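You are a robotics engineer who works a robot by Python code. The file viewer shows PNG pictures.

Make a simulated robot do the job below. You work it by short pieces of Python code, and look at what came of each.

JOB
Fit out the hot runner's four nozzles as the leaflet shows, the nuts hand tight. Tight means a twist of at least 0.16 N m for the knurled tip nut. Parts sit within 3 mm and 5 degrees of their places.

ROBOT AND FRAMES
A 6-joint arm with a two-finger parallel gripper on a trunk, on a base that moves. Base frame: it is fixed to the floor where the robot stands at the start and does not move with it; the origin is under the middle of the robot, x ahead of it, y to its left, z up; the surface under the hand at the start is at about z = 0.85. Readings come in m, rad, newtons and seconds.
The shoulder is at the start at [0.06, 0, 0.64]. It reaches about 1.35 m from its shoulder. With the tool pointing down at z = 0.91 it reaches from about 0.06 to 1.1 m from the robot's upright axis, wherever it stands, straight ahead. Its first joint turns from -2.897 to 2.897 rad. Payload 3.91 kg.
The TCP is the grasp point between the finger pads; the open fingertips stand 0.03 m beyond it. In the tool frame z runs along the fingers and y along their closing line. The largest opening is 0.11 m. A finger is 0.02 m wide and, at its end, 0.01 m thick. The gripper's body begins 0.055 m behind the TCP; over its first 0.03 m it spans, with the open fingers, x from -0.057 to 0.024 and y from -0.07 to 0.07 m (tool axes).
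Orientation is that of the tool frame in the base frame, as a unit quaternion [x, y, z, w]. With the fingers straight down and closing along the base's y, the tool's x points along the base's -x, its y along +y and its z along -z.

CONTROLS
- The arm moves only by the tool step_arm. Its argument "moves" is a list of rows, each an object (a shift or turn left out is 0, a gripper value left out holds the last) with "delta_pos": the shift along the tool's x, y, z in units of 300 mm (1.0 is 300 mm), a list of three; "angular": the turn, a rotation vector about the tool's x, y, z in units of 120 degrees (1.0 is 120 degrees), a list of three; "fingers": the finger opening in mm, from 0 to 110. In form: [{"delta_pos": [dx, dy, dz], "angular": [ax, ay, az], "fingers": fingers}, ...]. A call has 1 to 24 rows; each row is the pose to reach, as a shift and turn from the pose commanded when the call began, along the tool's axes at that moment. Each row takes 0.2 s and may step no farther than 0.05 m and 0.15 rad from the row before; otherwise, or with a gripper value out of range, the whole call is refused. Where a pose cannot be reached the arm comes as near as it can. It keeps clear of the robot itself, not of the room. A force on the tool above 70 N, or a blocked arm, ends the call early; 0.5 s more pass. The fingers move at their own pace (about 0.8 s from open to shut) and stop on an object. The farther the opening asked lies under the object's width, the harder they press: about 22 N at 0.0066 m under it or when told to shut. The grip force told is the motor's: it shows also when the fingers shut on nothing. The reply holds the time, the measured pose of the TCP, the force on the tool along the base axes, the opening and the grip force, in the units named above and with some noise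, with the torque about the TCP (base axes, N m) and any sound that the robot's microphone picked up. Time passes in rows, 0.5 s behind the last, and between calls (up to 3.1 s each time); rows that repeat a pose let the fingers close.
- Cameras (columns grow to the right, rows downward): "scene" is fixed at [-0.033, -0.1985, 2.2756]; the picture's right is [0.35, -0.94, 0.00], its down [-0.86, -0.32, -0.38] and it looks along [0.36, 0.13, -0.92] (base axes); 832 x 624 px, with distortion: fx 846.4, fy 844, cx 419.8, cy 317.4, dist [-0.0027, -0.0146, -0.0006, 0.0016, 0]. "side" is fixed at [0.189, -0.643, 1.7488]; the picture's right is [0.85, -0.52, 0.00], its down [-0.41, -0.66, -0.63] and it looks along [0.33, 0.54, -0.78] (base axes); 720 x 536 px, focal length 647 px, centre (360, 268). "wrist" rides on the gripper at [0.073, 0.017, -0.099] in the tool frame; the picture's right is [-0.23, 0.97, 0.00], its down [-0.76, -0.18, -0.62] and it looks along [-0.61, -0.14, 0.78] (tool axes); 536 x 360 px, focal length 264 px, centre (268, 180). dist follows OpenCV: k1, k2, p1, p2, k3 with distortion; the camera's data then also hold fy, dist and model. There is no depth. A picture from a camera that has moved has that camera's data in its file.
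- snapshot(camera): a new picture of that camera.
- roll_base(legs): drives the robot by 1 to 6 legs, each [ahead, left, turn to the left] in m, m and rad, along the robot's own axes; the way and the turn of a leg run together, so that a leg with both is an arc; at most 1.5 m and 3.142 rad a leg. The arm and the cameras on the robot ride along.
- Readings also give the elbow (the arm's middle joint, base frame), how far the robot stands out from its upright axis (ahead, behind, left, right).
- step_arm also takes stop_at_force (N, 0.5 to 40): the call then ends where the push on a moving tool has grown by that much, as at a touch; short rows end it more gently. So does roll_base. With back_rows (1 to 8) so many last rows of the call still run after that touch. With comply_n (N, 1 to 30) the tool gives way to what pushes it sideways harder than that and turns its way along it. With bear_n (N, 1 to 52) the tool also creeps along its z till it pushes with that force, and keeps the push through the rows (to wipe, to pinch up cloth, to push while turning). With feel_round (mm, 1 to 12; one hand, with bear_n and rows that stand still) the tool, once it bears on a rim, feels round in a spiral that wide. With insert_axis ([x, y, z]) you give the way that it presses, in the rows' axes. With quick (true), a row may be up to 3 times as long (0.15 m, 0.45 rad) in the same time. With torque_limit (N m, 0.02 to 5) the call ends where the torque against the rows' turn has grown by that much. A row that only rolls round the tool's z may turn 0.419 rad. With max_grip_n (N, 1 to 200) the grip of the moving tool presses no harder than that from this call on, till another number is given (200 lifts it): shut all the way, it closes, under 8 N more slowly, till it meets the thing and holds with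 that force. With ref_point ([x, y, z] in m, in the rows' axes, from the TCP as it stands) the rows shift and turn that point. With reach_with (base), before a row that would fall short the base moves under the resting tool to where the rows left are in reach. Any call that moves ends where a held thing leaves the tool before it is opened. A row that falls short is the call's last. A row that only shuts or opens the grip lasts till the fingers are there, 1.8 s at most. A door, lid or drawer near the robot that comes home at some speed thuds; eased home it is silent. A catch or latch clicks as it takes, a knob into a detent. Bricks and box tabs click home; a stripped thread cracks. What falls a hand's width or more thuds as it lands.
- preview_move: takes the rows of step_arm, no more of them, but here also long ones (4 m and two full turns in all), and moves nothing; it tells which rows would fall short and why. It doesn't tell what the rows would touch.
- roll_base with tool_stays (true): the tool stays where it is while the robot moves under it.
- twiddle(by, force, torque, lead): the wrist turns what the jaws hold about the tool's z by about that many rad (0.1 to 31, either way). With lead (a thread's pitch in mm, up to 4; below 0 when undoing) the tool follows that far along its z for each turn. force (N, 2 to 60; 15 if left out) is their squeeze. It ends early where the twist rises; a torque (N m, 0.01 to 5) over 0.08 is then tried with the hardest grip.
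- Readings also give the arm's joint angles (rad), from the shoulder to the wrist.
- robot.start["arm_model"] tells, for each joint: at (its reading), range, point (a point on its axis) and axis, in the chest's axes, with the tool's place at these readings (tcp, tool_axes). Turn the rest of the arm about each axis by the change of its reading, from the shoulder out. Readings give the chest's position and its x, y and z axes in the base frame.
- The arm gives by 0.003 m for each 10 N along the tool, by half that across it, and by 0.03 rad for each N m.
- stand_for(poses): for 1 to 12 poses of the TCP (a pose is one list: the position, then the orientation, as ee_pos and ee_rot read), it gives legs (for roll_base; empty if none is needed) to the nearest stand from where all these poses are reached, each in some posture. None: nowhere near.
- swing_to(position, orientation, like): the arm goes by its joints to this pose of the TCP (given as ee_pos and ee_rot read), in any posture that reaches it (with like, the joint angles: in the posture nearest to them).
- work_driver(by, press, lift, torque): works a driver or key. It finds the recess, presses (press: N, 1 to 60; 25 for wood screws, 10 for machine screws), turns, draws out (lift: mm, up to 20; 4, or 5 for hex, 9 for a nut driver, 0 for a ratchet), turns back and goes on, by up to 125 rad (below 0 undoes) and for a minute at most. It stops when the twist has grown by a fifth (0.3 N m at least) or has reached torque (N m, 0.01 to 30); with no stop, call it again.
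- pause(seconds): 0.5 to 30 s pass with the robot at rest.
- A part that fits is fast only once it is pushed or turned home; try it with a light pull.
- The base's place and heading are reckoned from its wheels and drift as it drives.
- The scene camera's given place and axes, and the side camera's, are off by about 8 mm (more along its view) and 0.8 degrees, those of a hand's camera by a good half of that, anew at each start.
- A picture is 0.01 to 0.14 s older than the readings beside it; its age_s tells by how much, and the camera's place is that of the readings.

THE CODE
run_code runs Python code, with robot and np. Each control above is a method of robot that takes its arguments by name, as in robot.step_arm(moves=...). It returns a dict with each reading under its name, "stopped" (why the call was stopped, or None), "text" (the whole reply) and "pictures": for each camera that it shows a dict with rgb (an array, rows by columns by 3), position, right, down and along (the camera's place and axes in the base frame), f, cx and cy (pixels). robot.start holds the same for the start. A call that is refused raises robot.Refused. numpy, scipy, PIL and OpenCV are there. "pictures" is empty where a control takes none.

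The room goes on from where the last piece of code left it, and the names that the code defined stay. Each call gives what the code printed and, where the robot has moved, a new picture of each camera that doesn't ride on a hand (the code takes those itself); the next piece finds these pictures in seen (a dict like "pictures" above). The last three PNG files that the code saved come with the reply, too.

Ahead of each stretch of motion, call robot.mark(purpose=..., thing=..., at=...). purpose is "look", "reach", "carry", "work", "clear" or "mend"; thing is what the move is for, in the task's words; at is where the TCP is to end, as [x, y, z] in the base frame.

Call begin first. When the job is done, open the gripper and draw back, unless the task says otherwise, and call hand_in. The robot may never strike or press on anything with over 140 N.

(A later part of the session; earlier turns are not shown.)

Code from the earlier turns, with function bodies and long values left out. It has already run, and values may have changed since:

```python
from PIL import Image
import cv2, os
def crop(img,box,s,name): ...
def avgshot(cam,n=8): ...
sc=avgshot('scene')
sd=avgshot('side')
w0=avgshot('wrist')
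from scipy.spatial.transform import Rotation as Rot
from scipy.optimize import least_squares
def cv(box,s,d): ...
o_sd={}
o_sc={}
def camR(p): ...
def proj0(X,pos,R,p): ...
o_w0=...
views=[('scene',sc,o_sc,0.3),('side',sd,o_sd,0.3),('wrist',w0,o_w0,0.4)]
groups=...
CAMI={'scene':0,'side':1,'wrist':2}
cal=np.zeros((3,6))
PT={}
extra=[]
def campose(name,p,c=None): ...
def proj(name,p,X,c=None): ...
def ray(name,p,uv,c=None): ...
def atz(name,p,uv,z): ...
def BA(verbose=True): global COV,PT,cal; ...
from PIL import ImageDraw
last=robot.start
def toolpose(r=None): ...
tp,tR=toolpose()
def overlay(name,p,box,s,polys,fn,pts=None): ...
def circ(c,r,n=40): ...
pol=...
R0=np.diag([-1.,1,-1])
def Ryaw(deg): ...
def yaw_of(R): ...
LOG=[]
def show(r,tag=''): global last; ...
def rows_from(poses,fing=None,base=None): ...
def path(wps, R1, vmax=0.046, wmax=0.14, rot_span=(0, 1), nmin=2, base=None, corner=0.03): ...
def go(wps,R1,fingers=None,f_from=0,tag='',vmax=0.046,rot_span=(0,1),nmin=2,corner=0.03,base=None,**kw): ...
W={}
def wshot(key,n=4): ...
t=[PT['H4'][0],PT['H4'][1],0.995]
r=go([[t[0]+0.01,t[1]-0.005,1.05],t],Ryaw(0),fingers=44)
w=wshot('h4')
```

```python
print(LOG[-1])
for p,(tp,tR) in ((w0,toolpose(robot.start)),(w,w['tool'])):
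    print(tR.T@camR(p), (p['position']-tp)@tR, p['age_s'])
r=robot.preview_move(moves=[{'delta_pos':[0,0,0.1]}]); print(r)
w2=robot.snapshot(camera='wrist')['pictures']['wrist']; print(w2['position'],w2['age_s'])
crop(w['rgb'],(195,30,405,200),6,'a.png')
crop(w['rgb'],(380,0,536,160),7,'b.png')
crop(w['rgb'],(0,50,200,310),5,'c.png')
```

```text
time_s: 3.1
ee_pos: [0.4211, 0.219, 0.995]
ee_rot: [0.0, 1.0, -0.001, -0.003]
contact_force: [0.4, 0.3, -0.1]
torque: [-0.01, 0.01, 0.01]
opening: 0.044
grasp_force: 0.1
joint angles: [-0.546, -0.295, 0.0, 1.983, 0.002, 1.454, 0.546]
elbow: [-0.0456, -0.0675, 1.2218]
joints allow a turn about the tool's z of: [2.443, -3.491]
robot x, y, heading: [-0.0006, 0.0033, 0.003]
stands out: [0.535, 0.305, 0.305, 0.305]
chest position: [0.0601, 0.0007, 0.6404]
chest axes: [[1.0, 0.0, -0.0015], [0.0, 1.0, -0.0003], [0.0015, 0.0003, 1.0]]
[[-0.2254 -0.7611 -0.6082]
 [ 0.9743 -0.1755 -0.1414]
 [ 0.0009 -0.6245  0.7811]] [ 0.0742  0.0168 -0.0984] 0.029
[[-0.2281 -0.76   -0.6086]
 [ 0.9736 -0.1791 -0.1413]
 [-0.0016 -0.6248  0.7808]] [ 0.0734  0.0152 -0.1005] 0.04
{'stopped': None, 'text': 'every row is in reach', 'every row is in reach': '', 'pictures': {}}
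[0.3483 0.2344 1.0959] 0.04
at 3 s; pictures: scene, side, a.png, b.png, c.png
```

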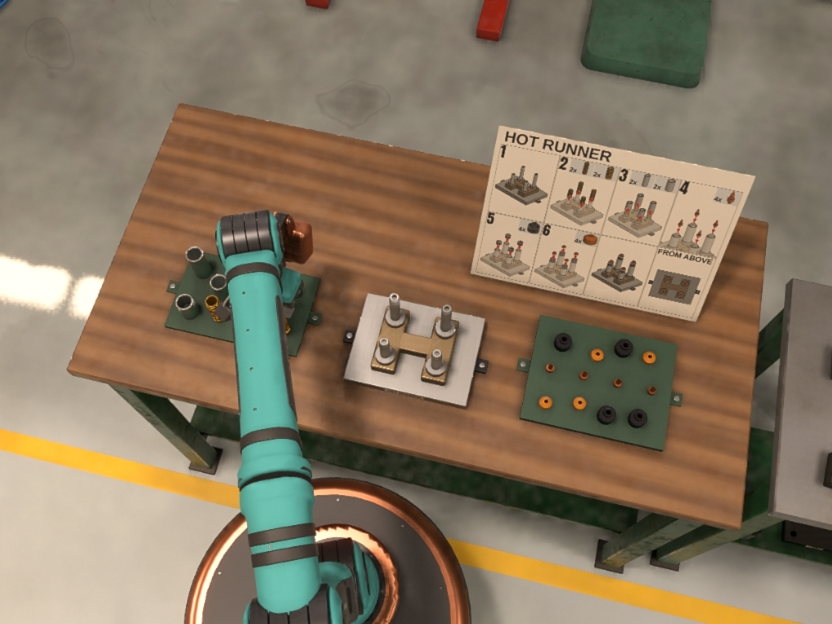

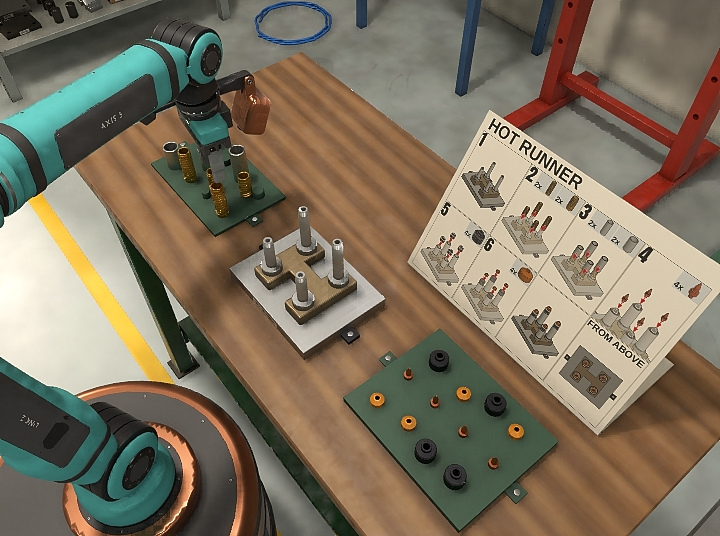

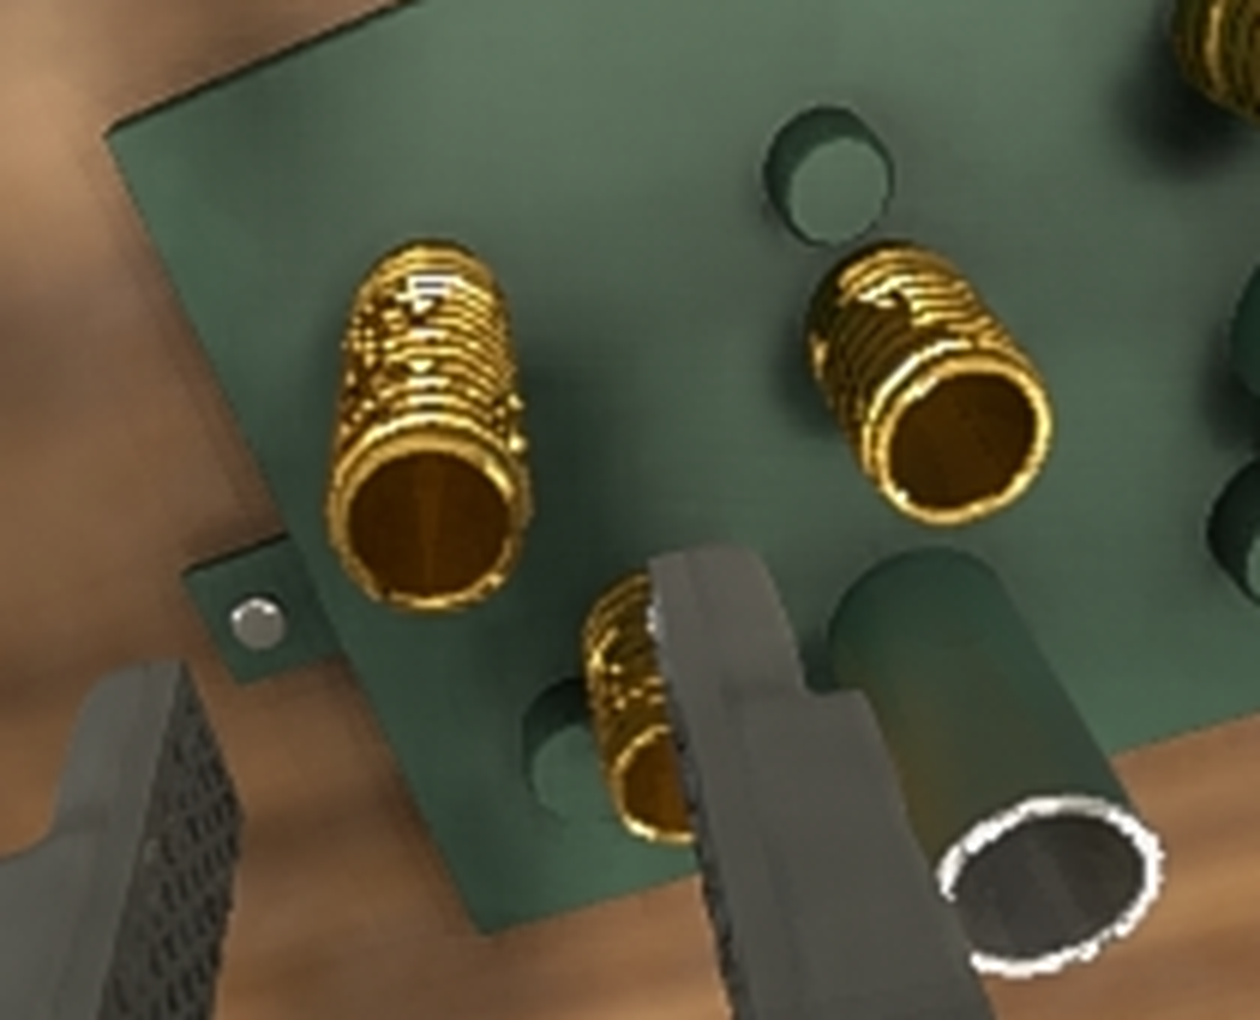

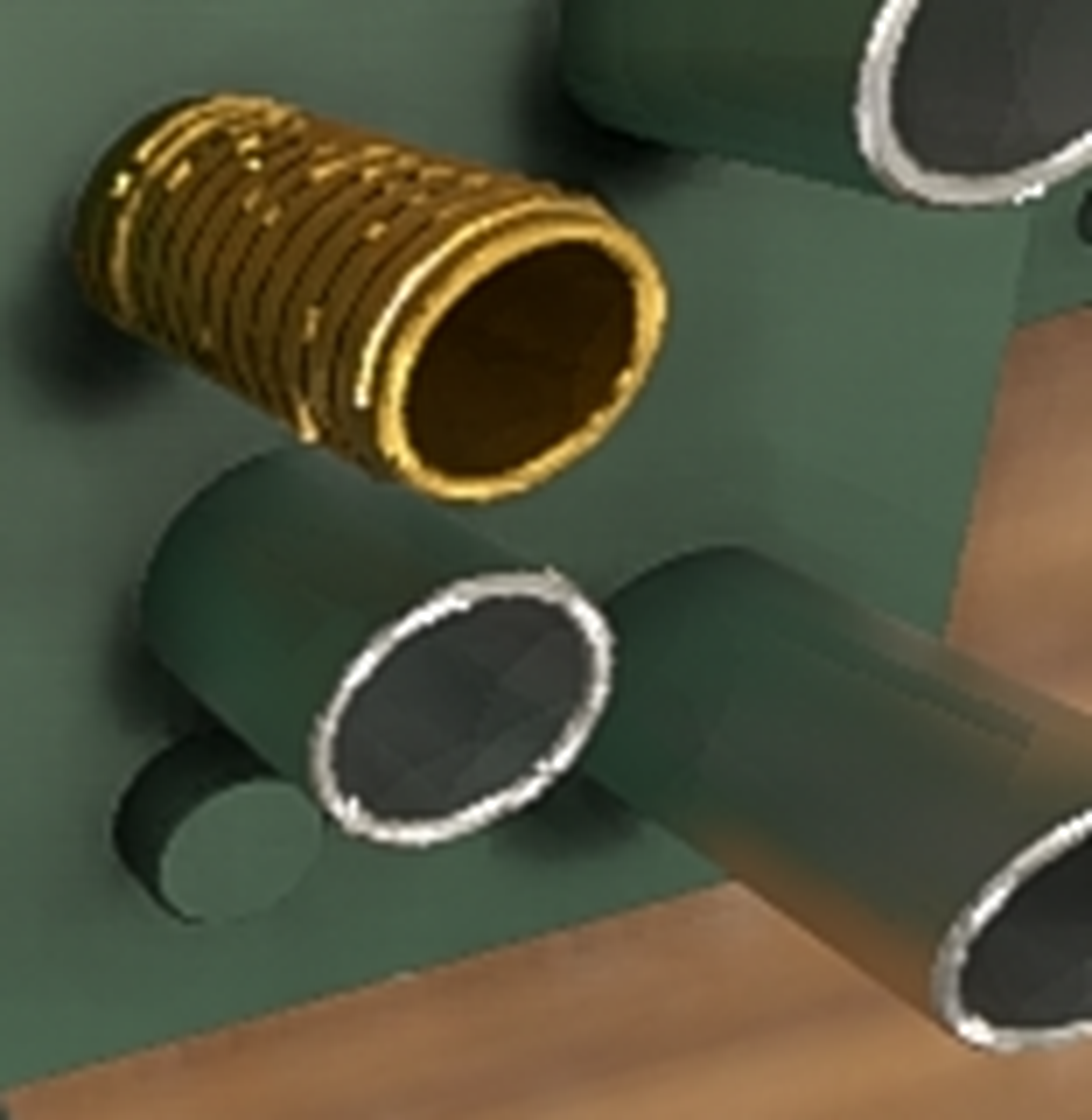

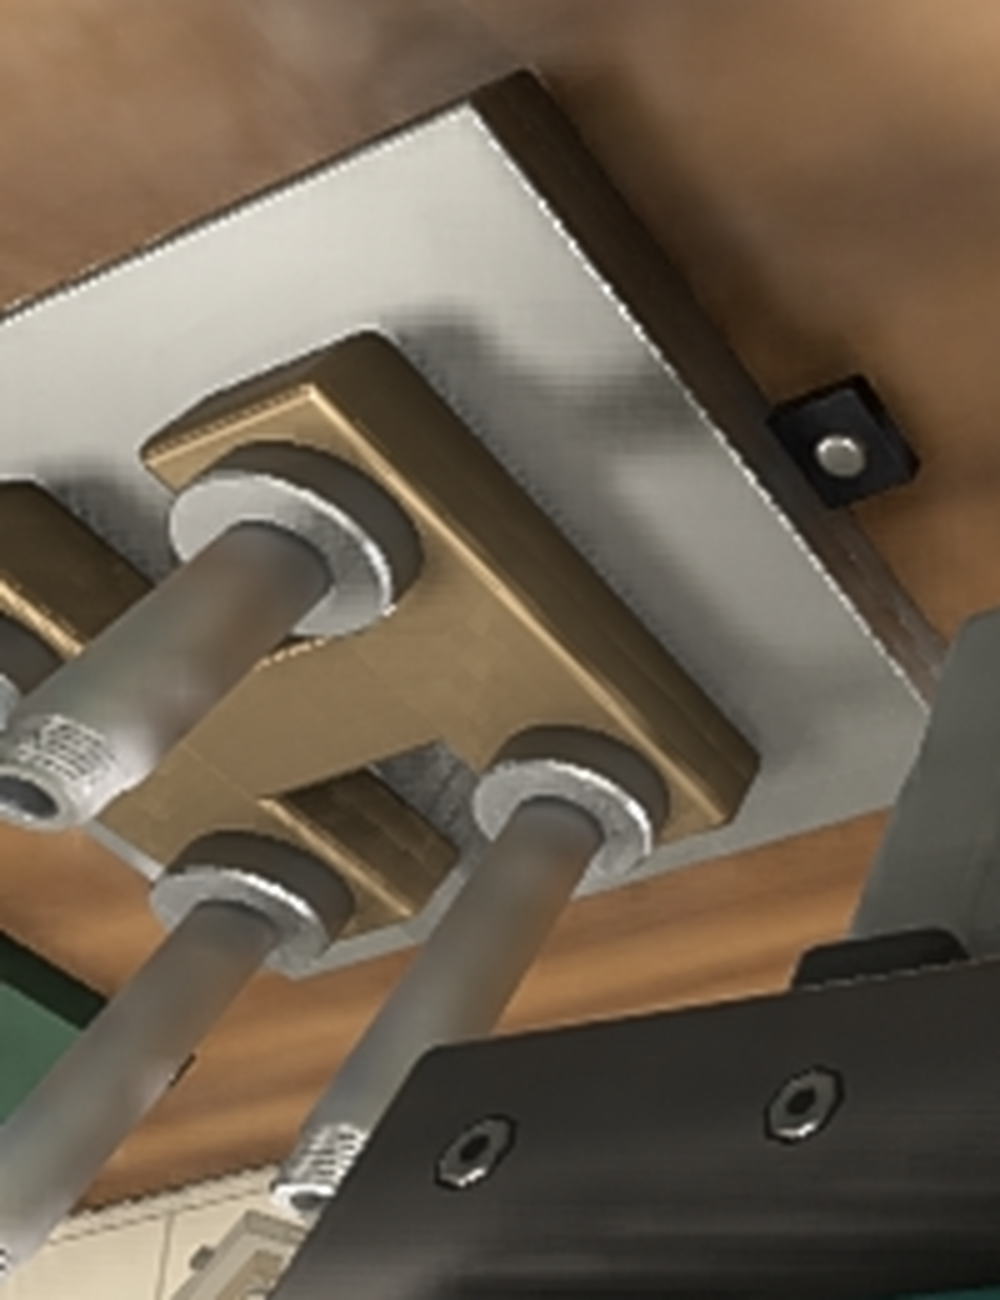

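```python
from scipy.ndimage import map_coordinates, gaussian_filter
az=np.arctan2(0.017,0.073); el=np.arctan2(0.6246,0.781)
_r=np.array([-np.sin(az),np.cos(az),0]); _a=np.array([-np.cos(az)*np.sin(el),-np.sin(az)*np.sin(el),np.cos(el)])
Rm=np.array([_r,np.cross(_a,_r),_a]).T; tm=np.array([0.073,0.017,-0.099])
def camtool(p):
    R=camR(p)@Rm.T; return p['position']-R@tm,R
def campose(name,p,c=None,dv=None):
    c=cal if c is None else c
    d=c[CAMI[name]]
    if name=='wrist':
        tp,tR=truetool(p,dv); R=tR@Rm; pos=tp+tR@tm
    else: R=camR(p); pos=p['position']
    return pos+R@d[:3], R@Rot.from_rotvec(d[3:]).as_matrix()
def truetool(p,dv=None):
    dv=p.get('dv',np.zeros(6)) if dv is None else dv
    if '_ct' not in p: p['_ct']=camtool(p)
    tp,tR=p['_ct']; return tp+dv[:3],Rot.from_rotvec(dv[3:]).as_matrix()@tR
def proj(name,p,X,c=None,dv=None):
    pos,R=campose(name,p,c,dv); return proj0(X,pos,R,p)
def projtool(X,c=None):
    d=(cal if c is None else c)[2]; return proj0(X,tm+Rm@d[:3],Rm@Rot.from_rotvec(d[3:]).as_matrix(),w0)
def fitcircle(p,uv,z,r,pol=1,name='wrist',span=0.0015,arc=None,chan=None,iters=3,fixr=False):
    img=p['rgb'].astype(float); g=img.mean(2) if chan is None else img@np.array(chan,float); g=gaussian_filter(g,0.5)
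    c=atz(name,p,uv,z); th=np.radians(np.arange(0,360,6) if arc is None else np.array(arc)); r0=r
    for it in range(iters):
        rr=r+np.linspace(-span,span,41); E=[]
        for t in th:
            X=np.c_[c[0]+rr*np.cos(t),c[1]+rr*np.sin(t),np.full(41,z)]; q=proj(name,p,X)
            if q.min()<1 or q[:,0].max()>img.shape[1]-1 or q[:,1].max()>img.shape[0]-1: continue
            v=map_coordinates(g,[q[:,1]-.5,q[:,0]-.5],order=3,mode='nearest',prefilter=False); d=np.gradient(v)*pol; i=d.argmax()
            if 0<i<40: E.append(X[i,:2])
        E=np.array(E)
        s=least_squares(lambda x:np.linalg.norm(E-x[:2],axis=1)-(r0 if fixr else x[2]),[c[0],c[1],r],loss='cauchy',f_scale=0.0002,x_scale=1e-3)
        c=np.r_[s.x[:2],z]; r=r0 if fixr else s.x[2]
    return dict(c=c,r=r,uv=proj(name,p,c)[0],res=np.median(abs(s.fun)),n=len(E),E=E)
w0['tool']=toolpose(robot.start)
o=cv((195,30),6,dict(A_nr=(106,136),A_fr=(484,936),A_sr=(258,624)))
o.update(cv((0,50),5,dict(P_nl=(470,103),P_sl=(841,457),N3=(25,797),P_fr=(298,980))))
g=cv((195,30),6,dict(H4=(430,524),H2=(960,440),S4=(1050,886))); g.update(cv((380,0),7,dict(H1=(520,358),S3=(462,708))))
for k,uv in g.items():
    f=fitcircle(w,uv,PT[k][2],0.0092 if k[0]=='H' else 0.0125); print(k,f['c'],f['r'],f['uv']-uv,f['res'],f['n']); o[k]=tuple(f['uv'])
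views.append(('wrist',w,o,0.35))
# fingertip corners: (side, xsign, opening, uv)
FING=[(-1,1,.1102,(80+752/8,135+127/8)),(-1,-1,.1102,(80+857/8,135+325/8)),(1,1,.1102,(345+143/8,95+121/8)),(1,-1,.1102,(345+143/8,95+362/8)),
      (-1,1,.044,(195+183/6,30+660/6)),(-1,-1,.044,(195+245/6,30+818/6)),(1,1,.044,(195+648/6,30+559/6))]
fpar=np.array([0.,0.01,0.03])
SIGV=np.array([.0008]*3+[.0015]*3); SIGR=np.array([.0008]*3+[.002]*3)
def BA(verbose=True):
    global cal,PT,fpar
    names=sorted(set(k for v in views for k in v[2])); x0=[]
    for k in names:
        if k in PT: x0.append(PT[k])
        else:
            v=[v for v in views if k in v[2]][0]; x0.append(atz(v[0],v[1],v[2][k],0.87))
    x0=np.array(x0); idx={k:i for i,k in enumerate(names)}; nP=len(names)
    wv=[v[1] for v in views if v[0]=='wrist']; wi={id(p):i for i,p in enumerate(wv)}
    vv=[(n,p,[idx[k] for k in o],np.array(list(o.values())),s) for n,p,o,s in views]
    rd=np.array([np.r_[p['tool'][0]-camtool(p)[0],Rot.from_matrix(p['tool'][1]@camtool(p)[1].T).as_rotvec()] for p in wv])
    sig=np.array([[.006,.006,.01,.01,.01,.01],[.006,.006,.01,.01,.01,.01],[.003,.003,.005,.006,.006,.006]])
    FS=np.array([f[:3] for f in FING]); FU=np.array([f[3] for f in FING])
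    def f(x):
        c=x[:18].reshape(3,6); fp=x[18:21]; X=x[21:21+3*nP].reshape(-1,3); DV=x[21+3*nP:].reshape(-1,6); r=[(c/sig).ravel(),(DV/SIGV).ravel(),((DV-rd)/SIGR).ravel()]
        for n,p,ii,uv,s in vv: r.append(((proj(n,p,X[ii],c,DV[wi[id(p)]] if n=='wrist' else None)-uv)/s).ravel())
        for g in groups:
            ii=[idx[k] for k in g if k in idx]
            if len(ii)>1: z=X[ii,2]; r.append((z-z.mean())/0.0002)
        r.append(((X-x0)/0.3).ravel())
        r.append((fp-[0,.01,.03])/[.001,.001,.0007])
        r.append(((projtool(np.c_[FS[:,1]*fp[1],FS[:,0]*(FS[:,2]/2+fp[0]),np.full(len(FS),fp[2])],c)-FU)/0.5).ravel())
        D={k:X[i] for k,i in idx.items()}
        for e in extra: r.append(np.ravel(e(D,c)))
        return np.concatenate(r)
    s=least_squares(f,np.r_[cal.ravel(),fpar,x0.ravel(),np.ravel([p.get('dv',np.zeros(6)) for p in wv])],loss='soft_l1',f_scale=2,x_scale=0.01,max_nfev=25)
    cal=s.x[:18].reshape(3,6); fpar=s.x[18:21]; PT={k:s.x[21+3*i:24+3*i] for k,i in idx.items()}
    for p,d in zip(wv,s.x[21+3*nP:].reshape(-1,6)): p['dv']=d
    C=np.linalg.inv(s.jac.T@s.jac); sg=np.sqrt(np.diag(C))
    if verbose:
        print('cal',cal); print('sig',sg[12:18],'fpar',fpar)
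        for n,p,o,_ in views:
            e=np.array([proj(n,p,PT[k])[0]-o[k] for k in o]); m=np.linalg.norm(e,axis=1)
            print(n,'rms',np.sqrt((e**2).mean()).round(2),'max',list(o)[m.argmax()],m.max().round(2),*((p['dv']*1000).round(1),(rd[wi[id(p)]]*1000).round(1)) if n=='wrist' else '')
        for k in names:
            if verbose==2 or '_' not in k: print(k,PT[k],(sg[21+3*idx[k]:24+3*idx[k]]*1000).round(1))
BA(2)
print([ (projtool([[f[1]*fpar[1],f[0]*(f[2]/2+fpar[0]),fpar[2]]])[0]-f[3]).round(1) for f in FING])
```

```text
H4 [0.4246 0.216  0.9225] 0.009438921862956608 [-0.3096  0.3202] 7.619673858123496e-05 60
H2 [0.4409 0.2842 0.8971] 0.009535322033522258 [0.3782 0.5139] 8.874411633897055e-05 60
S4 [0.4991 0.2881 0.9209] 0.013193794213002074 [-0.4515  0.5461] 0.0002831759485379297 60
H1 [0.4094 0.3379 0.9226] 0.009514833978386133 [-0.1474  1.169 ] 0.000154644389215643 60
S3 [0.4563 0.3541 0.8963] 0.013326565543838705 [0.1177 0.8565] 0.00018787470123612406 60
cal [[ 0.0043 -0.0035  0.0015  0.0023  0.0052 -0.0017]
 [-0.0022 -0.0027  0.0136 -0.0004  0.003   0.0018]
 [ 0.0004 -0.0015 -0.011   0.0004 -0.0005  0.006 ]]
sig [0.0005 0.0006 0.0012 0.0024 0.0027 0.0018] fpar [0.001  0.0097 0.03  ]
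scene rms 0.16 max B_fr 0.56
side rms 0.15 max A_nr 0.52
wrist rms 0.2 max P_fl 0.48 [ 0.7 -0.   0.4  0.  -0.2  0.4] [ 1.2  0.1  0.6  0.9 -0.4 -1.5]
wrist rms 0.1 max A_nr 0.26 [ 0.1  1.  -0.9 -0.3  0.2 -0.4] [ 0.4  1.7 -1.5 -1.5  0.7  1.3]
A_fl [0.5094 0.4453 0.8576] [1.4 1.7 1.8]
A_fr [0.5405 0.1994 0.8575] [1.2 0.8 1.8]
A_nl [0.3523 0.4245 0.8576] [1.1 1.3 1.8]
A_nr [0.3833 0.1791 0.8576] [0.9 0.7 1.8]
A_sl [0.4289 0.4476 0.8577] [1.2 1.4 1.8]
A_sr [0.4627 0.1767 0.8578] [1.  0.7 1.8]
B_fl [ 0.6109 -0.2047  0.8618] [1.6 1.7 1.9]
B_fr [ 0.6414 -0.4511  0.8618] [2.1 2.5 1.9]
B_nl [ 0.4135 -0.2293  0.8617] [1.4 1.6 1.9]
B_nr [ 0.4444 -0.4748  0.8617] [1.8 2.5 1.9]
B_sl [ 0.5106 -0.2046  0.8578] [1.4 1.6 1.8]
B_sr [ 0.5438 -0.4752  0.8577] [1.9 2.5 1.8]
C1 [ 0.5683 -0.3218  0.8761] [1.7 2.  1.9]
C2 [ 0.5957 -0.4087  0.8761] [1.9 2.3 1.9]
C3 [ 0.4528 -0.2623  0.8761] [1.4 1.7 1.9]
C4 [ 0.4715 -0.3175  0.8761] [1.5 1.9 1.9]
H1 [0.4033 0.3364 0.9331] [0.9 1.  1.7]
H2 [0.4342 0.2845 0.9076] [1.  0.8 1.8]
H3 [0.4786 0.2428 0.9076] [1.1 0.9 1.8]
H4 [0.4176 0.2183 0.933 ] [0.9 0.7 1.7]
K1 [ 0.5689 -0.2573  0.8882] [1.5 1.8 1.8]
K2 [ 0.5958 -0.3613  0.8882] [1.8 2.1 1.8]
K3 [ 0.467  -0.3658  0.8882] [1.6 2.1 1.8]
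K4 [ 0.4796 -0.4174  0.8882] [1.7 2.3 1.8]
L_bl [ 0.6487 -0.0576  0.8538] [1.5 1.3 2. ]
L_br [ 0.6999 -0.473   0.8557] [2.4 2.6 2.7]
L_tl [ 0.7972 -0.0392  1.1136] [2.  1.5 1.9]
L_tr [ 1.0274 -0.506   0.8784] [178.1  51.5 235.8]
N1 [0.4978 0.0323 0.9921] [1.  0.9 1.6]
N2 [ 0.5087 -0.0565  0.9921] [1.  1.  1.6]
N3 [0.4269 0.0237 0.9672] [0.9 0.9 1.5]
N4 [ 0.4377 -0.0652  0.9672] [1.1 1.1 1.5]
P_fl [0.5383 0.1023 0.8712] [1.1 0.9 1.7]
P_fr [ 0.5644 -0.1133  0.8713] [1.3 1.4 1.7]
P_nl [0.3705 0.0804 0.8712] [0.9 0.8 1.7]
P_nr [ 0.3983 -0.1356  0.8713] [1.2 1.4 1.7]
P_sl [0.4518 0.1044 0.8617] [1.  0.8 1.9]
P_sr [ 0.4822 -0.1371  0.8615] [1.3 1.3 1.9]
S1 [0.4752 0.406  0.9317] [1.2 1.2 1.8]
S2 [0.3929 0.3915 0.907 ] [1.1 1.3 1.9]
S3 [0.4491 0.3522 0.907 ] [1.1 1.1 1.9]
S4 [0.4898 0.2877 0.9317] [1.1 0.8 1.7]
T1 [ 0.5171 -0.251   0.8666] [1.5 1.7 2. ]
T2 [ 0.524  -0.3107  0.8666] [1.6 1.9 2. ]
T3 [ 0.5318 -0.3697  0.8666] [1.7 2.1 2. ]
T4 [ 0.5389 -0.4292  0.8666] [1.8 2.3 2. ]
[array([-0.1,  0.1]), array([0.1, 0. ]), array([-0.1,  0.1]), array([0.4, 0.3]), array([ 0.1, -0.2]), array([-0.1, -0.4]), array([-0.2,  0. ])]
at 3 s; pictures: none, as the robot has not moved
```

```python
def hold(fing,n=1,tag='',**kw):
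    return show(robot.step_arm(moves=[{'fingers':fing}]*n,**kw),tag)
def est(p=None):
    # best guess of the tool pose: mean of the reading and the wrist camera's stated pose
    p=p or robot.snapshot(camera='wrist')['pictures']['wrist']
    a,Ra=toolpose(); b,Rb=camtool(p)
    print('   reading-cam mm',((a-b)*1000).round(1),'mrad',(Rot.from_matrix(Ra@Rb.T).as_rotvec()*1000).round(1))
    return (a+b)/2, Rot.from_matrix([Ra,Rb]).mean().as_matrix()
def grab(t,R,base,tag='',vmax=0.03,via=None):
    ps=path(([via] if via is not None else [[t[0],t[1],base[0][2]-0.4*(base[0][2]-t[2])]])+[t],R,vmax=vmax,base=base,rot_span=(0,.5))
    rows=rows_from(ps,None,base); rows.append(dict(rows[-1])); rows.append(dict(rows[-1],fingers=0))
    return show(robot.step_arm(moves=rows),tag)
b=truetool(w); print(b[0],np.degrees(b[1][:2,2]))
t=PT['H4'].copy()
r=grab(t,Ryaw(0),b)
w=wshot('h4g'); print(est(w), camtool(w))
overlay('wrist',w,(170,40,380,260),5,[circ(PT['H4'],.0095),circ(np.r_[PT['H4'][:2],.8576],.012)],'a.png')
```

```text
[0.4208 0.2183 0.9957] [-0.3186 -0.0471]
 t 5.1 pos [0.4164 0.2197 0.9307] yaw 0.1 tilt [0.11 0.11] F [0.4, 0.3, -0.3] T [0.01, -0.02, -0.03] open 0.0239 grip 21.6 stop: None
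   | mean force: [0.43, -0.22, 0.09]
   | joints allow a turn about the tool's z of: [2.443, -3.491]
   reading-cam mm [ 1.5  1.  -0.7] mrad [ 0.5 -2.7  1.8]
(array([0.4157, 0.2192, 0.9311]), array([[-1.    , -0.0011,  0.0007],
       [-0.0011,  1.    ,  0.0018],
       [-0.0007,  0.0018, -1.    ]])) (array([0.4149, 0.2187, 0.9314]), array([[-1.    , -0.0002, -0.0007],
       [-0.0002,  1.    ,  0.0015],
       [ 0.0007,  0.0015, -1.    ]]))
at 5 s; pictures: scene, side, a.png
```

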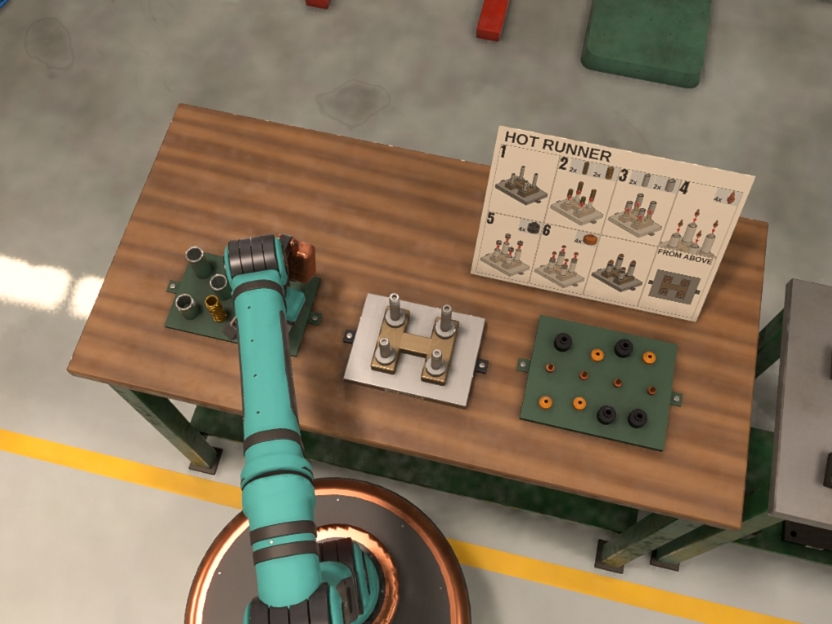

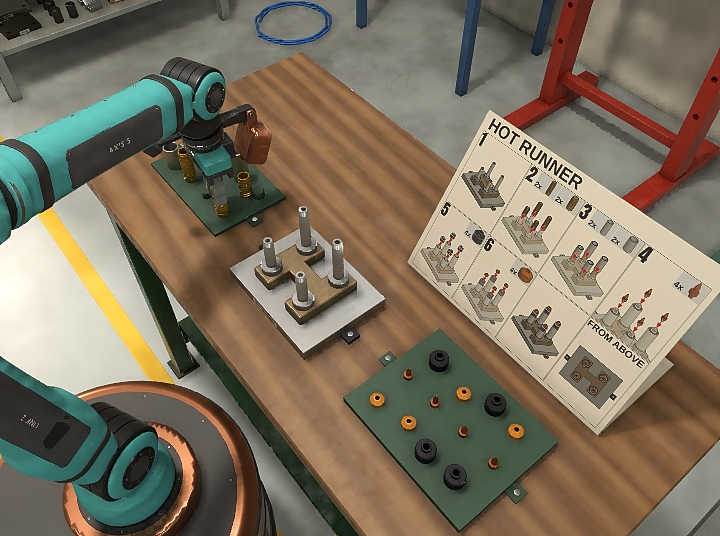

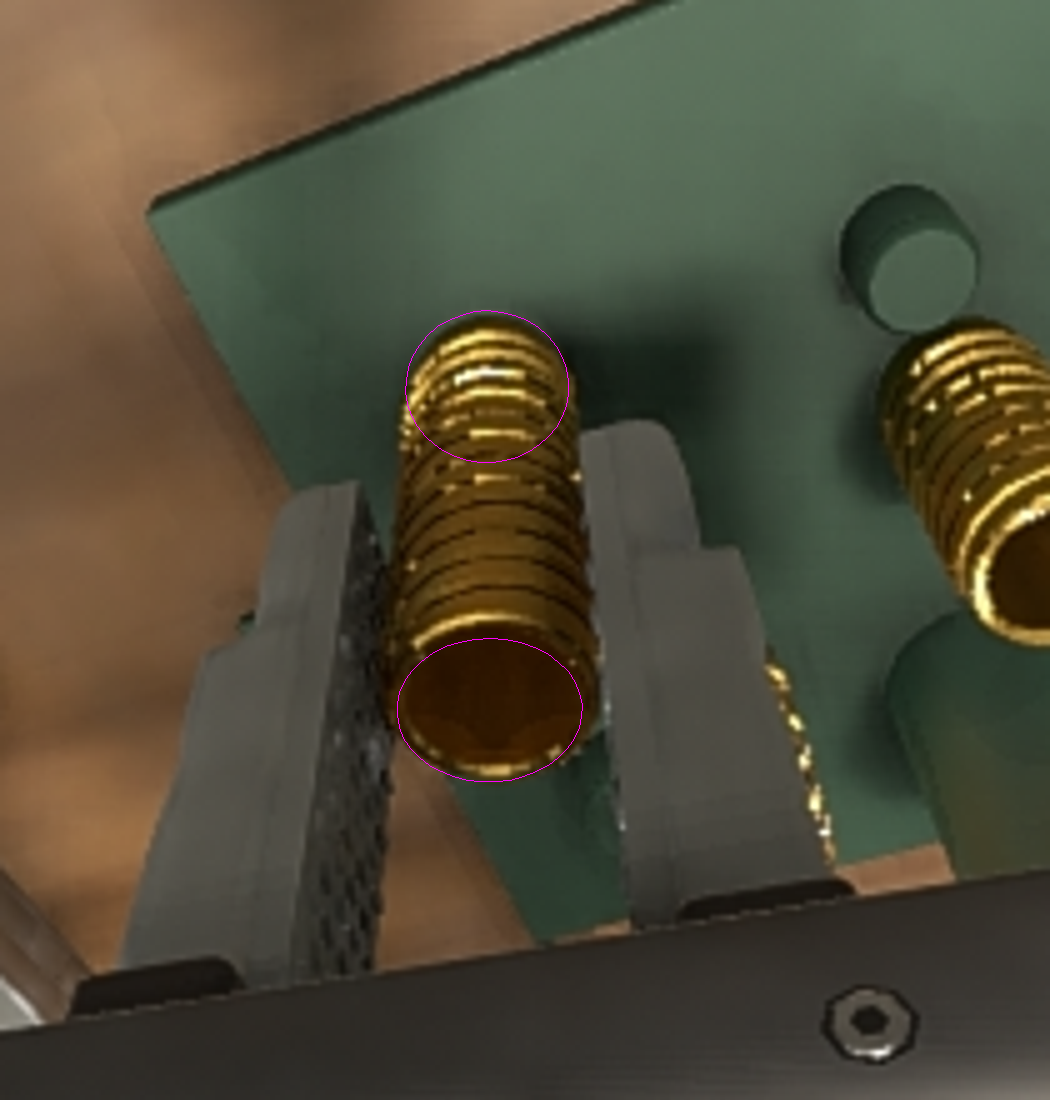

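```python
PRESENT=set(k for k in PT if '_' not in k)
NTOP={k:0 for k in ['N1','N2','N3','N4']}; NRAD={k:0.009 for k in NTOP}
RAD={'H':.012,'S':.015,'K':.016,'C':.012,'T':.008}
def cyls(skip=None):
    C=[]
    for k in PRESENT:
        if k==skip: continue
        x,y,z=PT[k]
        if k[0]=='N': C+=[(x,y,NRAD[k],.88,z+NTOP[k]),(x,y,.018,.87,PT['N1'][2]-.087)]
        else: C.append((x,y,RAD[k[0]],.85,z+(0.018 if k[0]=='T' else 0)))
    return C
def hitbox(o,D,lo,hi):
    with np.errstate(all='ignore'):
        t1=(np.array(lo)-o)/D; t2=(np.array(hi)-o)/D
    tn=np.minimum(t1,t2).max(1); tf=np.maximum(t1,t2).min(1); return (tn<tf)&(tf>0)&(tn<0.995)
def hitcyl(o,D,c,m):
    x,y,r,z0,z1=c; t0=np.clip((z1+m-o[2])/D[:,2],0,.995); t1=np.clip((z0-o[2])/D[:,2],0,.995)
    e=np.array([x,y])-o[:2]; t=np.clip((D[:,:2]@e)/(D[:,:2]**2).sum(1),np.minimum(t0,t1),np.maximum(t0,t1))
    return (np.linalg.norm(D[:,:2]*t[:,None]-e,axis=1)<r+m)&(abs(t1-t0)>1e-6)
def visible(p,X,skip=None,m=0.0025):
    pos,R=campose('wrist',p); D=X-pos; q=proj('wrist',p,X)
    ok=((D@R[:,2])>0.03)&(q[:,0]>4)&(q[:,0]<532)&(q[:,1]>4)&(q[:,1]<356)
    body=np.array([(45,325),(83,256),(454,199),(505,266),(536,300),(536,360),(25,360)],np.float32)
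    ok&=np.array([cv2.pointPolygonTest(body,(float(a),float(b)),False)<0 for a,b in q])
    tp,tR=truetool(p); ot=(pos-tp)@tR; Dt=D@tR; h=p['opening']/2
    for s in(-1,1):
        for th,za,zb in((.011,.0,.032),(.017,-.06,.012)):
            ys=sorted([s*(h-.001),s*(h+th+.001)]); ok&=~hitbox(ot,Dt,[-.012,ys[0],za],[.012,ys[1],zb])
    for c in cyls(skip): ok&=~hitcyl(pos,D,c,m)
    if p.get('held'): rr,za,zb=p['held']; ok&=~hitcyl(pos,D,(tp[0],tp[1],rr,tp[2]-zb,tp[2]-za),m+.001)
    c0=np.mean([PT[k] for k in NTOP],0); ex=PT['N1']-PT['N3']; a=np.arctan2(ex[1],ex[0]); Rz=Rot.from_euler('z',a).as_matrix(); c0[2]=0
    ok&=~hitbox((pos-c0)@Rz,D@Rz,[-.064,-.066,.872],[.064,.066,PT['N1'][2]-.094])
    return ok
EDG=[(r+'_'+a,r+'_'+b) for r in 'ABP' for a,b in(('nl','fl'),('fl','fr'),('fr','nr'),('nr','nl'))]
def findlines(p,span=5):
    img=p['rgb'].astype(float); out={}; pos,R=campose('wrist',p)
    for a,b in EDG:
        A,B=PT[a],PT[b]; L=np.linalg.norm(B-A); u=np.linspace(.03,.97,90); u=u[abs(u-.5)*L>0.016] if a[2:]+b[2:] in('nlfl','frnr') else u
        X=A+u[:,None]*(B-A); cen=np.mean([PT[a[0]+'_'+k] for k in('nl','fl','fr','nr')],0); n3=(A+B)/2-cen; n3/=np.linalg.norm(n3)
        X=X[visible(p,X)&visible(p,X+n3*.003)]
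        if len(X)<8: continue
        facing=(pos-A)@n3; q=proj('wrist',p,X); t=q[-1]-q[0]
        if np.linalg.norm(t)<25: continue
        t/=np.linalg.norm(t); n=np.array([-t[1],t[0]]); n*=np.sign((proj('wrist',p,X[:1]+n3*.002)[0]-q[0])@n)
        side=np.median((proj('wrist',p,X-[0,0,.006])-q)@n)
        if a[0]=='P': ch=-img.mean(2)
        elif side>1.3: ch=-img[:,:,1]
        elif side<0: ch=img[:,:,0]-0.5*img[:,:,1]
        else: continue
        s=np.linspace(-span,span,span*10+1); E=[]
        for qq in q:
            v=sum(map_coordinates(ch,(qq+k*t+s[:,None]*n-.5)[:,::-1].T,order=3,prefilter=False,mode='nearest') for k in(-1,0,1))/3; d=np.gradient(v,s); i=d.argmax()
            if 0<i<len(s)-1 and d[i]>5: E.append(qq+n*(s[i]+.2*.5*(d[i-1]-d[i+1])/(d[i-1]-2*d[i]+d[i+1]-1e-9)))
        if len(E)<8: continue
        E=np.array(E); e=(E-q[0])@n; l=(E-q[0])@t
        f=least_squares(lambda x:e-x[0]-x[1]*(l-l.mean())/100,[np.median(e),0],loss='cauchy',f_scale=.2); inl=abs(f.fun)<.45
        if inl.sum()<8 or inl.mean()<.55 or np.ptp(l[inl])<20: continue
        ll=np.percentile(l[inl],[10,90]); out[(a,b)]=q[0]+ll[:,None]*t+(f.x[0]+f.x[1]*(ll-l.mean())/100)[:,None]*n
    return out
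CIRC={'H':(.0095,1),'S':(.0133,1),'N':(.0037,1),'C':(.0035,1)}
def findcircles(p,kinds='HSNC',verbose=False):
    out={}
    for k in sorted(PRESENT):
        if k[0] not in kinds or (k[0]=='N' and NTOP[k]>0): continue
        r,pol=CIRC[k[0]]; th=np.arange(0,360,8); X=PT[k]+np.c_[r*np.cos(np.radians(th)),r*np.sin(np.radians(th)),0*th]
        ok=visible(p,X,skip=k,m=.0015)
        pos,_=campose('wrist',p); d=PT[k]-pos
        if ok.mean()<.7 or -d[2]/np.linalg.norm(d)<.45: continue
        try: f=fitcircle(p,proj('wrist',p,PT[k])[0],PT[k][2],r,pol,span=0.002 if r>.005 else .0015,arc=th[ok])
        except Exception as e: continue
        if verbose: print('   ',k,f['c'],round(f['r']*1000,2),round(f['res']*1000,2),f['n'])
        if f['res']<.00028 and abs(f['r']-r)<.0006 and f['n']>28: out[k]=tuple(f['uv'])
    return out
def lineres(p,L,D,c=None,dv=None):
    if not L: return np.zeros(0)
    pos,R=campose('wrist',p,c,dv); r=[]
    for (a,b),E in L.items():
        n=np.cross((D[a]-pos)@R,(D[b]-pos)@R); n=n/np.hypot(n[0],n[1])
        r.append((E[:,0]-p['cx'])*n[0]+(E[:,1]-p['cy'])*n[1]+p['f']*n[2])
    return np.concatenate(r)
def resect(p,manual={},kinds='HSNC',verbose=True):
    rd=np.r_[p['tool'][0]-camtool(p)[0],Rot.from_matrix(p['tool'][1]@camtool(p)[1].T).as_rotvec()]; p['dv']=rd/2
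    for it in range(2):
        L=findlines(p,5 if it==0 else 3); o=findcircles(p,kinds); o.update(manual)
        def f(dv):
            r=[dv/SIGV,(dv-rd)/SIGR,lineres(p,L,PT,None,dv)/.25]
            if o: r.append(((proj('wrist',p,np.array([PT[k] for k in o]),None,dv)-np.array(list(o.values())))/.3).ravel())
            return np.concatenate(r)
        s=least_squares(f,p['dv'],loss='soft_l1',f_scale=1.5,x_scale=1e-3); p['dv']=s.x
    p['L']=L; p['o']=o; sg=np.sqrt(np.diag(np.linalg.inv(s.jac.T@s.jac))); tp,tR=truetool(p)
    if verbose:
        print('resect',tp,'tilt',np.degrees(tR[:2,2]).round(2),'yaw %.2f'%yaw_of(tR),'dv',(s.x*1000).round(1),'rd',(rd*1000).round(1),'sig',(sg*1000).round(1))
        print('   lines',[a+b[1:] for a,b in L],lineres(p,L,PT).round(1)); print('   pts',{k:tuple(float(v) for v in (proj('wrist',p,PT[k])[0]-o[k]).round(1)) for k in o})
    return tp,tR
resect(w0); resect(W['h4'])
PRESENT.discard('H4'); w['held']=(.012,0,.075); resect(w)
im=Image.fromarray(w['rgb']).resize((1072,720),Image.BICUBIC); d=ImageDraw.Draw(im)
for E in w['L'].values(): d.line([tuple(e*2) for e in E],fill=(255,0,255))
im.save('a.png')
```

```text
Traceback (most recent call last):
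  File "code11", line 96, in <module>
    resect(w0); resect(W['h4'])
    ~~~~~~^^^^
  File "code11", line 85, in resect
    L=findlines(p,5 if it==0 else 3); o=findcircles(p,kinds); o.update(manual)
  File "code11", line 41, in findlines
    X=X[visible(p,X)&visible(p,X+n3*.003)]
        ~~~~~~~^^^^^
  File "code11", line 26, in visible
    tp,tR=truetool(p); ot=(pos-tp)@tR; Dt=D@tR; h=p['opening']/2
                                                  ~^^^^^^^^^^^
KeyError: 'opening'
at 5 s; pictures: none, as the robot has not moved
```

```python
w0['opening']=.1102
resect(w0); resect(W['h4'])
PRESENT.discard('H4'); w['held']=(.012,0,.075); resect(w)
def drawfit(p,fn='a.png',s=2):
    im=Image.fromarray(p['rgb']).resize((536*s,360*s),Image.BICUBIC); d=ImageDraw.Draw(im)
    for E in p['L'].values(): d.line([tuple(e*s) for e in E],fill=(255,0,255))
    for k,q in p['o'].items(): d.text((q[0]*s-3,q[1]*s-6),'+'+k,fill=(0,255,255))
    im.save(fn)
drawfit(w)
```

```text
resect [0.5851 0.1008 1.213 ] tilt [-0.08  0.09] yaw -0.17 dv [ 0.9  0.1  0.5  0.5 -0.9 -2.5] rd [ 1.2  0.1  0.6  0.9 -0.4 -1.5] sig [0.4 0.4 0.5 0.9 1.1 1. ]
   lines ['B_nl_fl', 'B_fl_fr', 'P_fl_fr', 'P_fr_nr'] [-0.1 -0.2 -0.2 -0.3  0.6  0.2 -0.2 -0.3]
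   pts {'C1': (0.1, 0.3), 'N2': (-0.3, -0.2)}
resect [0.421  0.2186 0.9953] tilt [-0.34 -0.16] yaw -0.12 dv [ 0.2  1.3 -1.2 -2.3  0.6 -0.7] rd [ 0.4  1.7 -1.5 -1.5  0.7  1.3] sig [0.1 0.2 0.2 0.9 1.  0.6]
   lines ['A_nl_fl', 'A_fl_fr', 'A_fr_nr', 'P_nl_fl', 'P_nr_nl'] [-0.6 -0.1 -0.1  0.1 -0.7 -0.6  0.  -0.4 -0.   0.1]
   pts {'H1': (0.2, 0.0), 'H2': (0.0, 0.2), 'H4': (-0.3, 0.1), 'S3': (0.2, 0.1)}
resect [0.4158 0.2187 0.9318] tilt [0.   0.04] yaw -0.09 dv [ 0.9  0.   0.3 -0.8 -0.7 -1.7] rd [ 1.5  1.  -0.7  0.5 -2.7  1.8] sig [0.1 0.2 0.1 1.  1.2 0.7]
   lines ['A_fl_fr', 'A_fr_nr', 'A_nr_nl', 'P_nl_fl', 'P_nr_nl'] [-0.2 -0.  -0.5 -0.6 -0.2 -0.1 -0.1 -0.7  0.1  0.2]
   pts {'H2': (-0.2, 0.7), 'S3': (-0.0, -0.1)}
at 5 s; pictures: a.png
```

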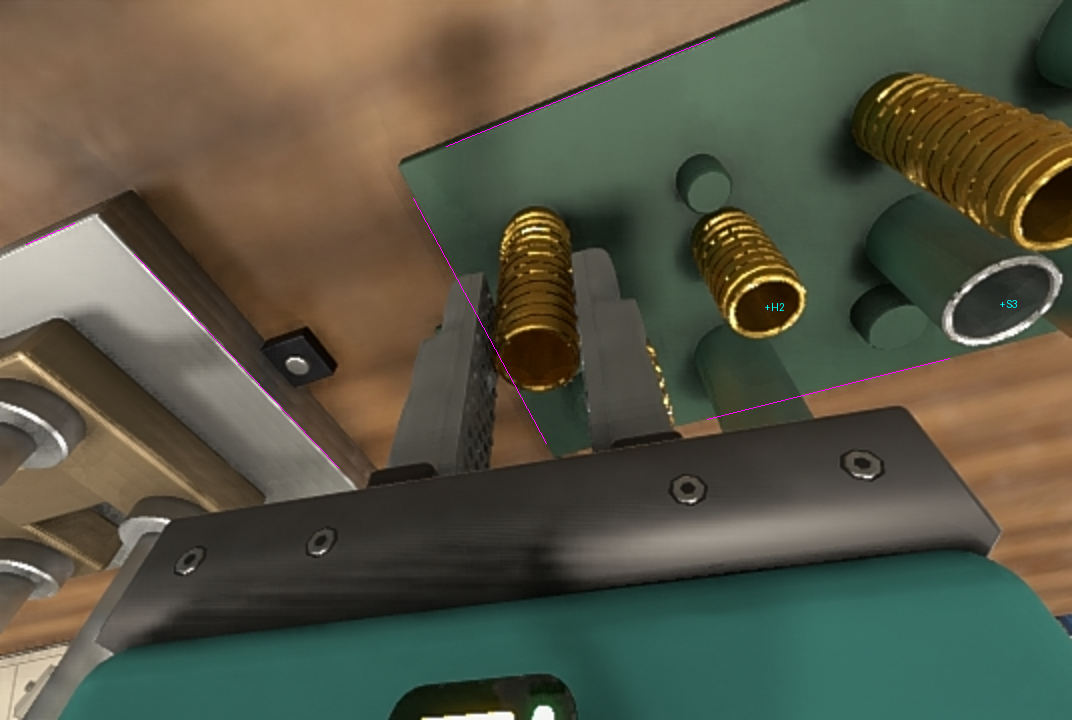

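```python
# reconstruct the commanded pose so far
pr,Rr=toolpose(robot.start); c0=(np.array([0.5851,0.1008,1.213]),R0)
def chain(c,base,tgt): return c[0]+c[1]@base[1].T@(np.array(tgt[0])-base[0]), c[1]@base[1].T@tgt[1]
c1=chain(c0,(pr,Rr),([0.4208,0.2193,0.995],R0)); c2=chain(c1,b,(t,R0))
for c,k in((c1,'h4'),(c2,'h4g')):
    tp,tR=truetool(W[k]); print(c[0],np.degrees(c[1][:2,2]).round(2),'err',((tp-c[0])*1000).round(1),(Rot.from_matrix(tR@c[1].T).as_rotvec()*1000).round(1))
CMD=c2
def fit_tool_circle(p,z,r,pol=1,c0=(0,0),arc=None,span=.002,fixr=False,chan=None):
    q=dict(p); q['_ct']=(np.zeros(3),R0); q['dv']=np.zeros(6)   # level frame with the TCP at the origin
    a=None if arc is None else 180-np.array(arc)
    f=fitcircle(q,proj('wrist',q,np.array([-c0[0],c0[1],-z]))[0],-z,r,pol,span=span,arc=a,fixr=fixr,chan=chan)
    return np.array([-f['c'][0],f['c'][1],z]),f['r'],f['res'],f['n']
tp,tR=truetool(w); inh=(PT['H4']-tp)@tR; print('top in tool frame',inh)
print(fit_tool_circle(w,inh[2],.0095,c0=inh[:2]))
def send(ps,fing=None,tag='',**kw):
    global CMD
    r=robot.step_arm(moves=rows_from(ps,fing,CMD),**kw); CMD=(np.array(ps[-1][0],float),ps[-1][1]); return show(r,tag)
def go(wps,R1,fingers=None,f_from=0,tag='',vmax=0.046,rot_span=(0,1),nmin=2,corner=0.03,**kw):
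    ps=path(wps,R1,vmax=vmax,rot_span=rot_span,nmin=nmin,corner=corner,base=CMD); assert len(ps)<=24,len(ps)
    return send(ps,[fingers if i>=f_from else None for i in range(len(ps))],tag,**kw)
def look(key,held=None,**kw):
    p=wshot(key); p['held']=held; tp,tR=resect(p,**kw)
    p['err']=tp-CMD[0]; print('   track err mm',(p['err']*1000).round(1),'mrad',(Rot.from_matrix(tR@CMD[1].T).as_rotvec()*1000).round(1)); return p
N=PT['N1']; zc=N[2]+0.075+0.030
robot.mark(purpose='carry',thing='long heater',at=[N[0],N[1],0.98])
r=go([[CMD[0][0],CMD[0][1],1.03],[CMD[0][0]+.02,CMD[0][1]-.05,zc+.01],[N[0]-.0015,N[1],zc+.012],[N[0]-.0015,N[1],zc]],R0,corner=.04)
w=look('n1a',held=(.012,0,.075))
print(fit_tool_circle(w,inh[2],.0095,c0=inh[:2]))
overlay('wrist',w,(120,20,400,240),4.5,[circ(PT[k],.0037) for k in NTOP]+[circ(PT[k]-[0,0,.087],.017) for k in('N1','N2')],'a.png')
```

```text
[0.4206 0.2185 0.9944] [ 0.11 -0.11] err [0.4 0.1 0.9] [-0.8  7.9 -4. ]
[0.4179 0.2185 0.9318] [ 0.43 -0.07] err [-2.   0.2 -0. ] [ 1.9  7.6 -5.2]
top in tool frame [-0.0018 -0.0004 -0.0013]
(array([-0.0008, -0.0013, -0.0013]), np.float64(0.010072943438805899), np.float64(0.00044998857073418226), 50)
 t 7.5 pos [0.495  0.0329 1.0989] yaw 0.1 tilt [0.11 0.11] F [0.2, 1.1, -1.0] T [-0.04, 0.01, -0.02] open 0.0239 grip 21.9 stop: None
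   | joints allow a turn about the tool's z of: [2.793, -2.967]
resect [0.4945 0.0321 1.0985] tilt [0.08 0.09] yaw -0.06 dv [ 0.3 -0.1  0.2 -0.6 -2.   1.5] rd [ 0.8  0.7  0.6 -0.1 -2.5  4.6] sig [0.3 0.2 0.2 0.7 1.1 0.5]
   lines ['A_fl_fr', 'A_fr_nr', 'B_nl_fl', 'B_fl_fr', 'P_nl_fl', 'P_fl_fr', 'P_fr_nr'] [-0.2 -0.1 -0.1 -0.   0.2 -0.2  0.  -0.3 -0.3 -0.2  0.9  0.2 -0.4 -0.1]
   pts {'C1': (-0.3, 0.2), 'C2': (0.1, 0.3), 'C3': (0.0, -0.0), 'N2': (-0.1, -0.2)}
   track err mm [-1.9 -0.2  1.5] mrad [ 1.5 -1.5 -1. ]
(array([-0.002 ,  0.0006, -0.0013]), np.float64(0.010447153285430081), np.float64(0.00010528778747700973), 58)
at 7 s; pictures: scene, side, a.png
```

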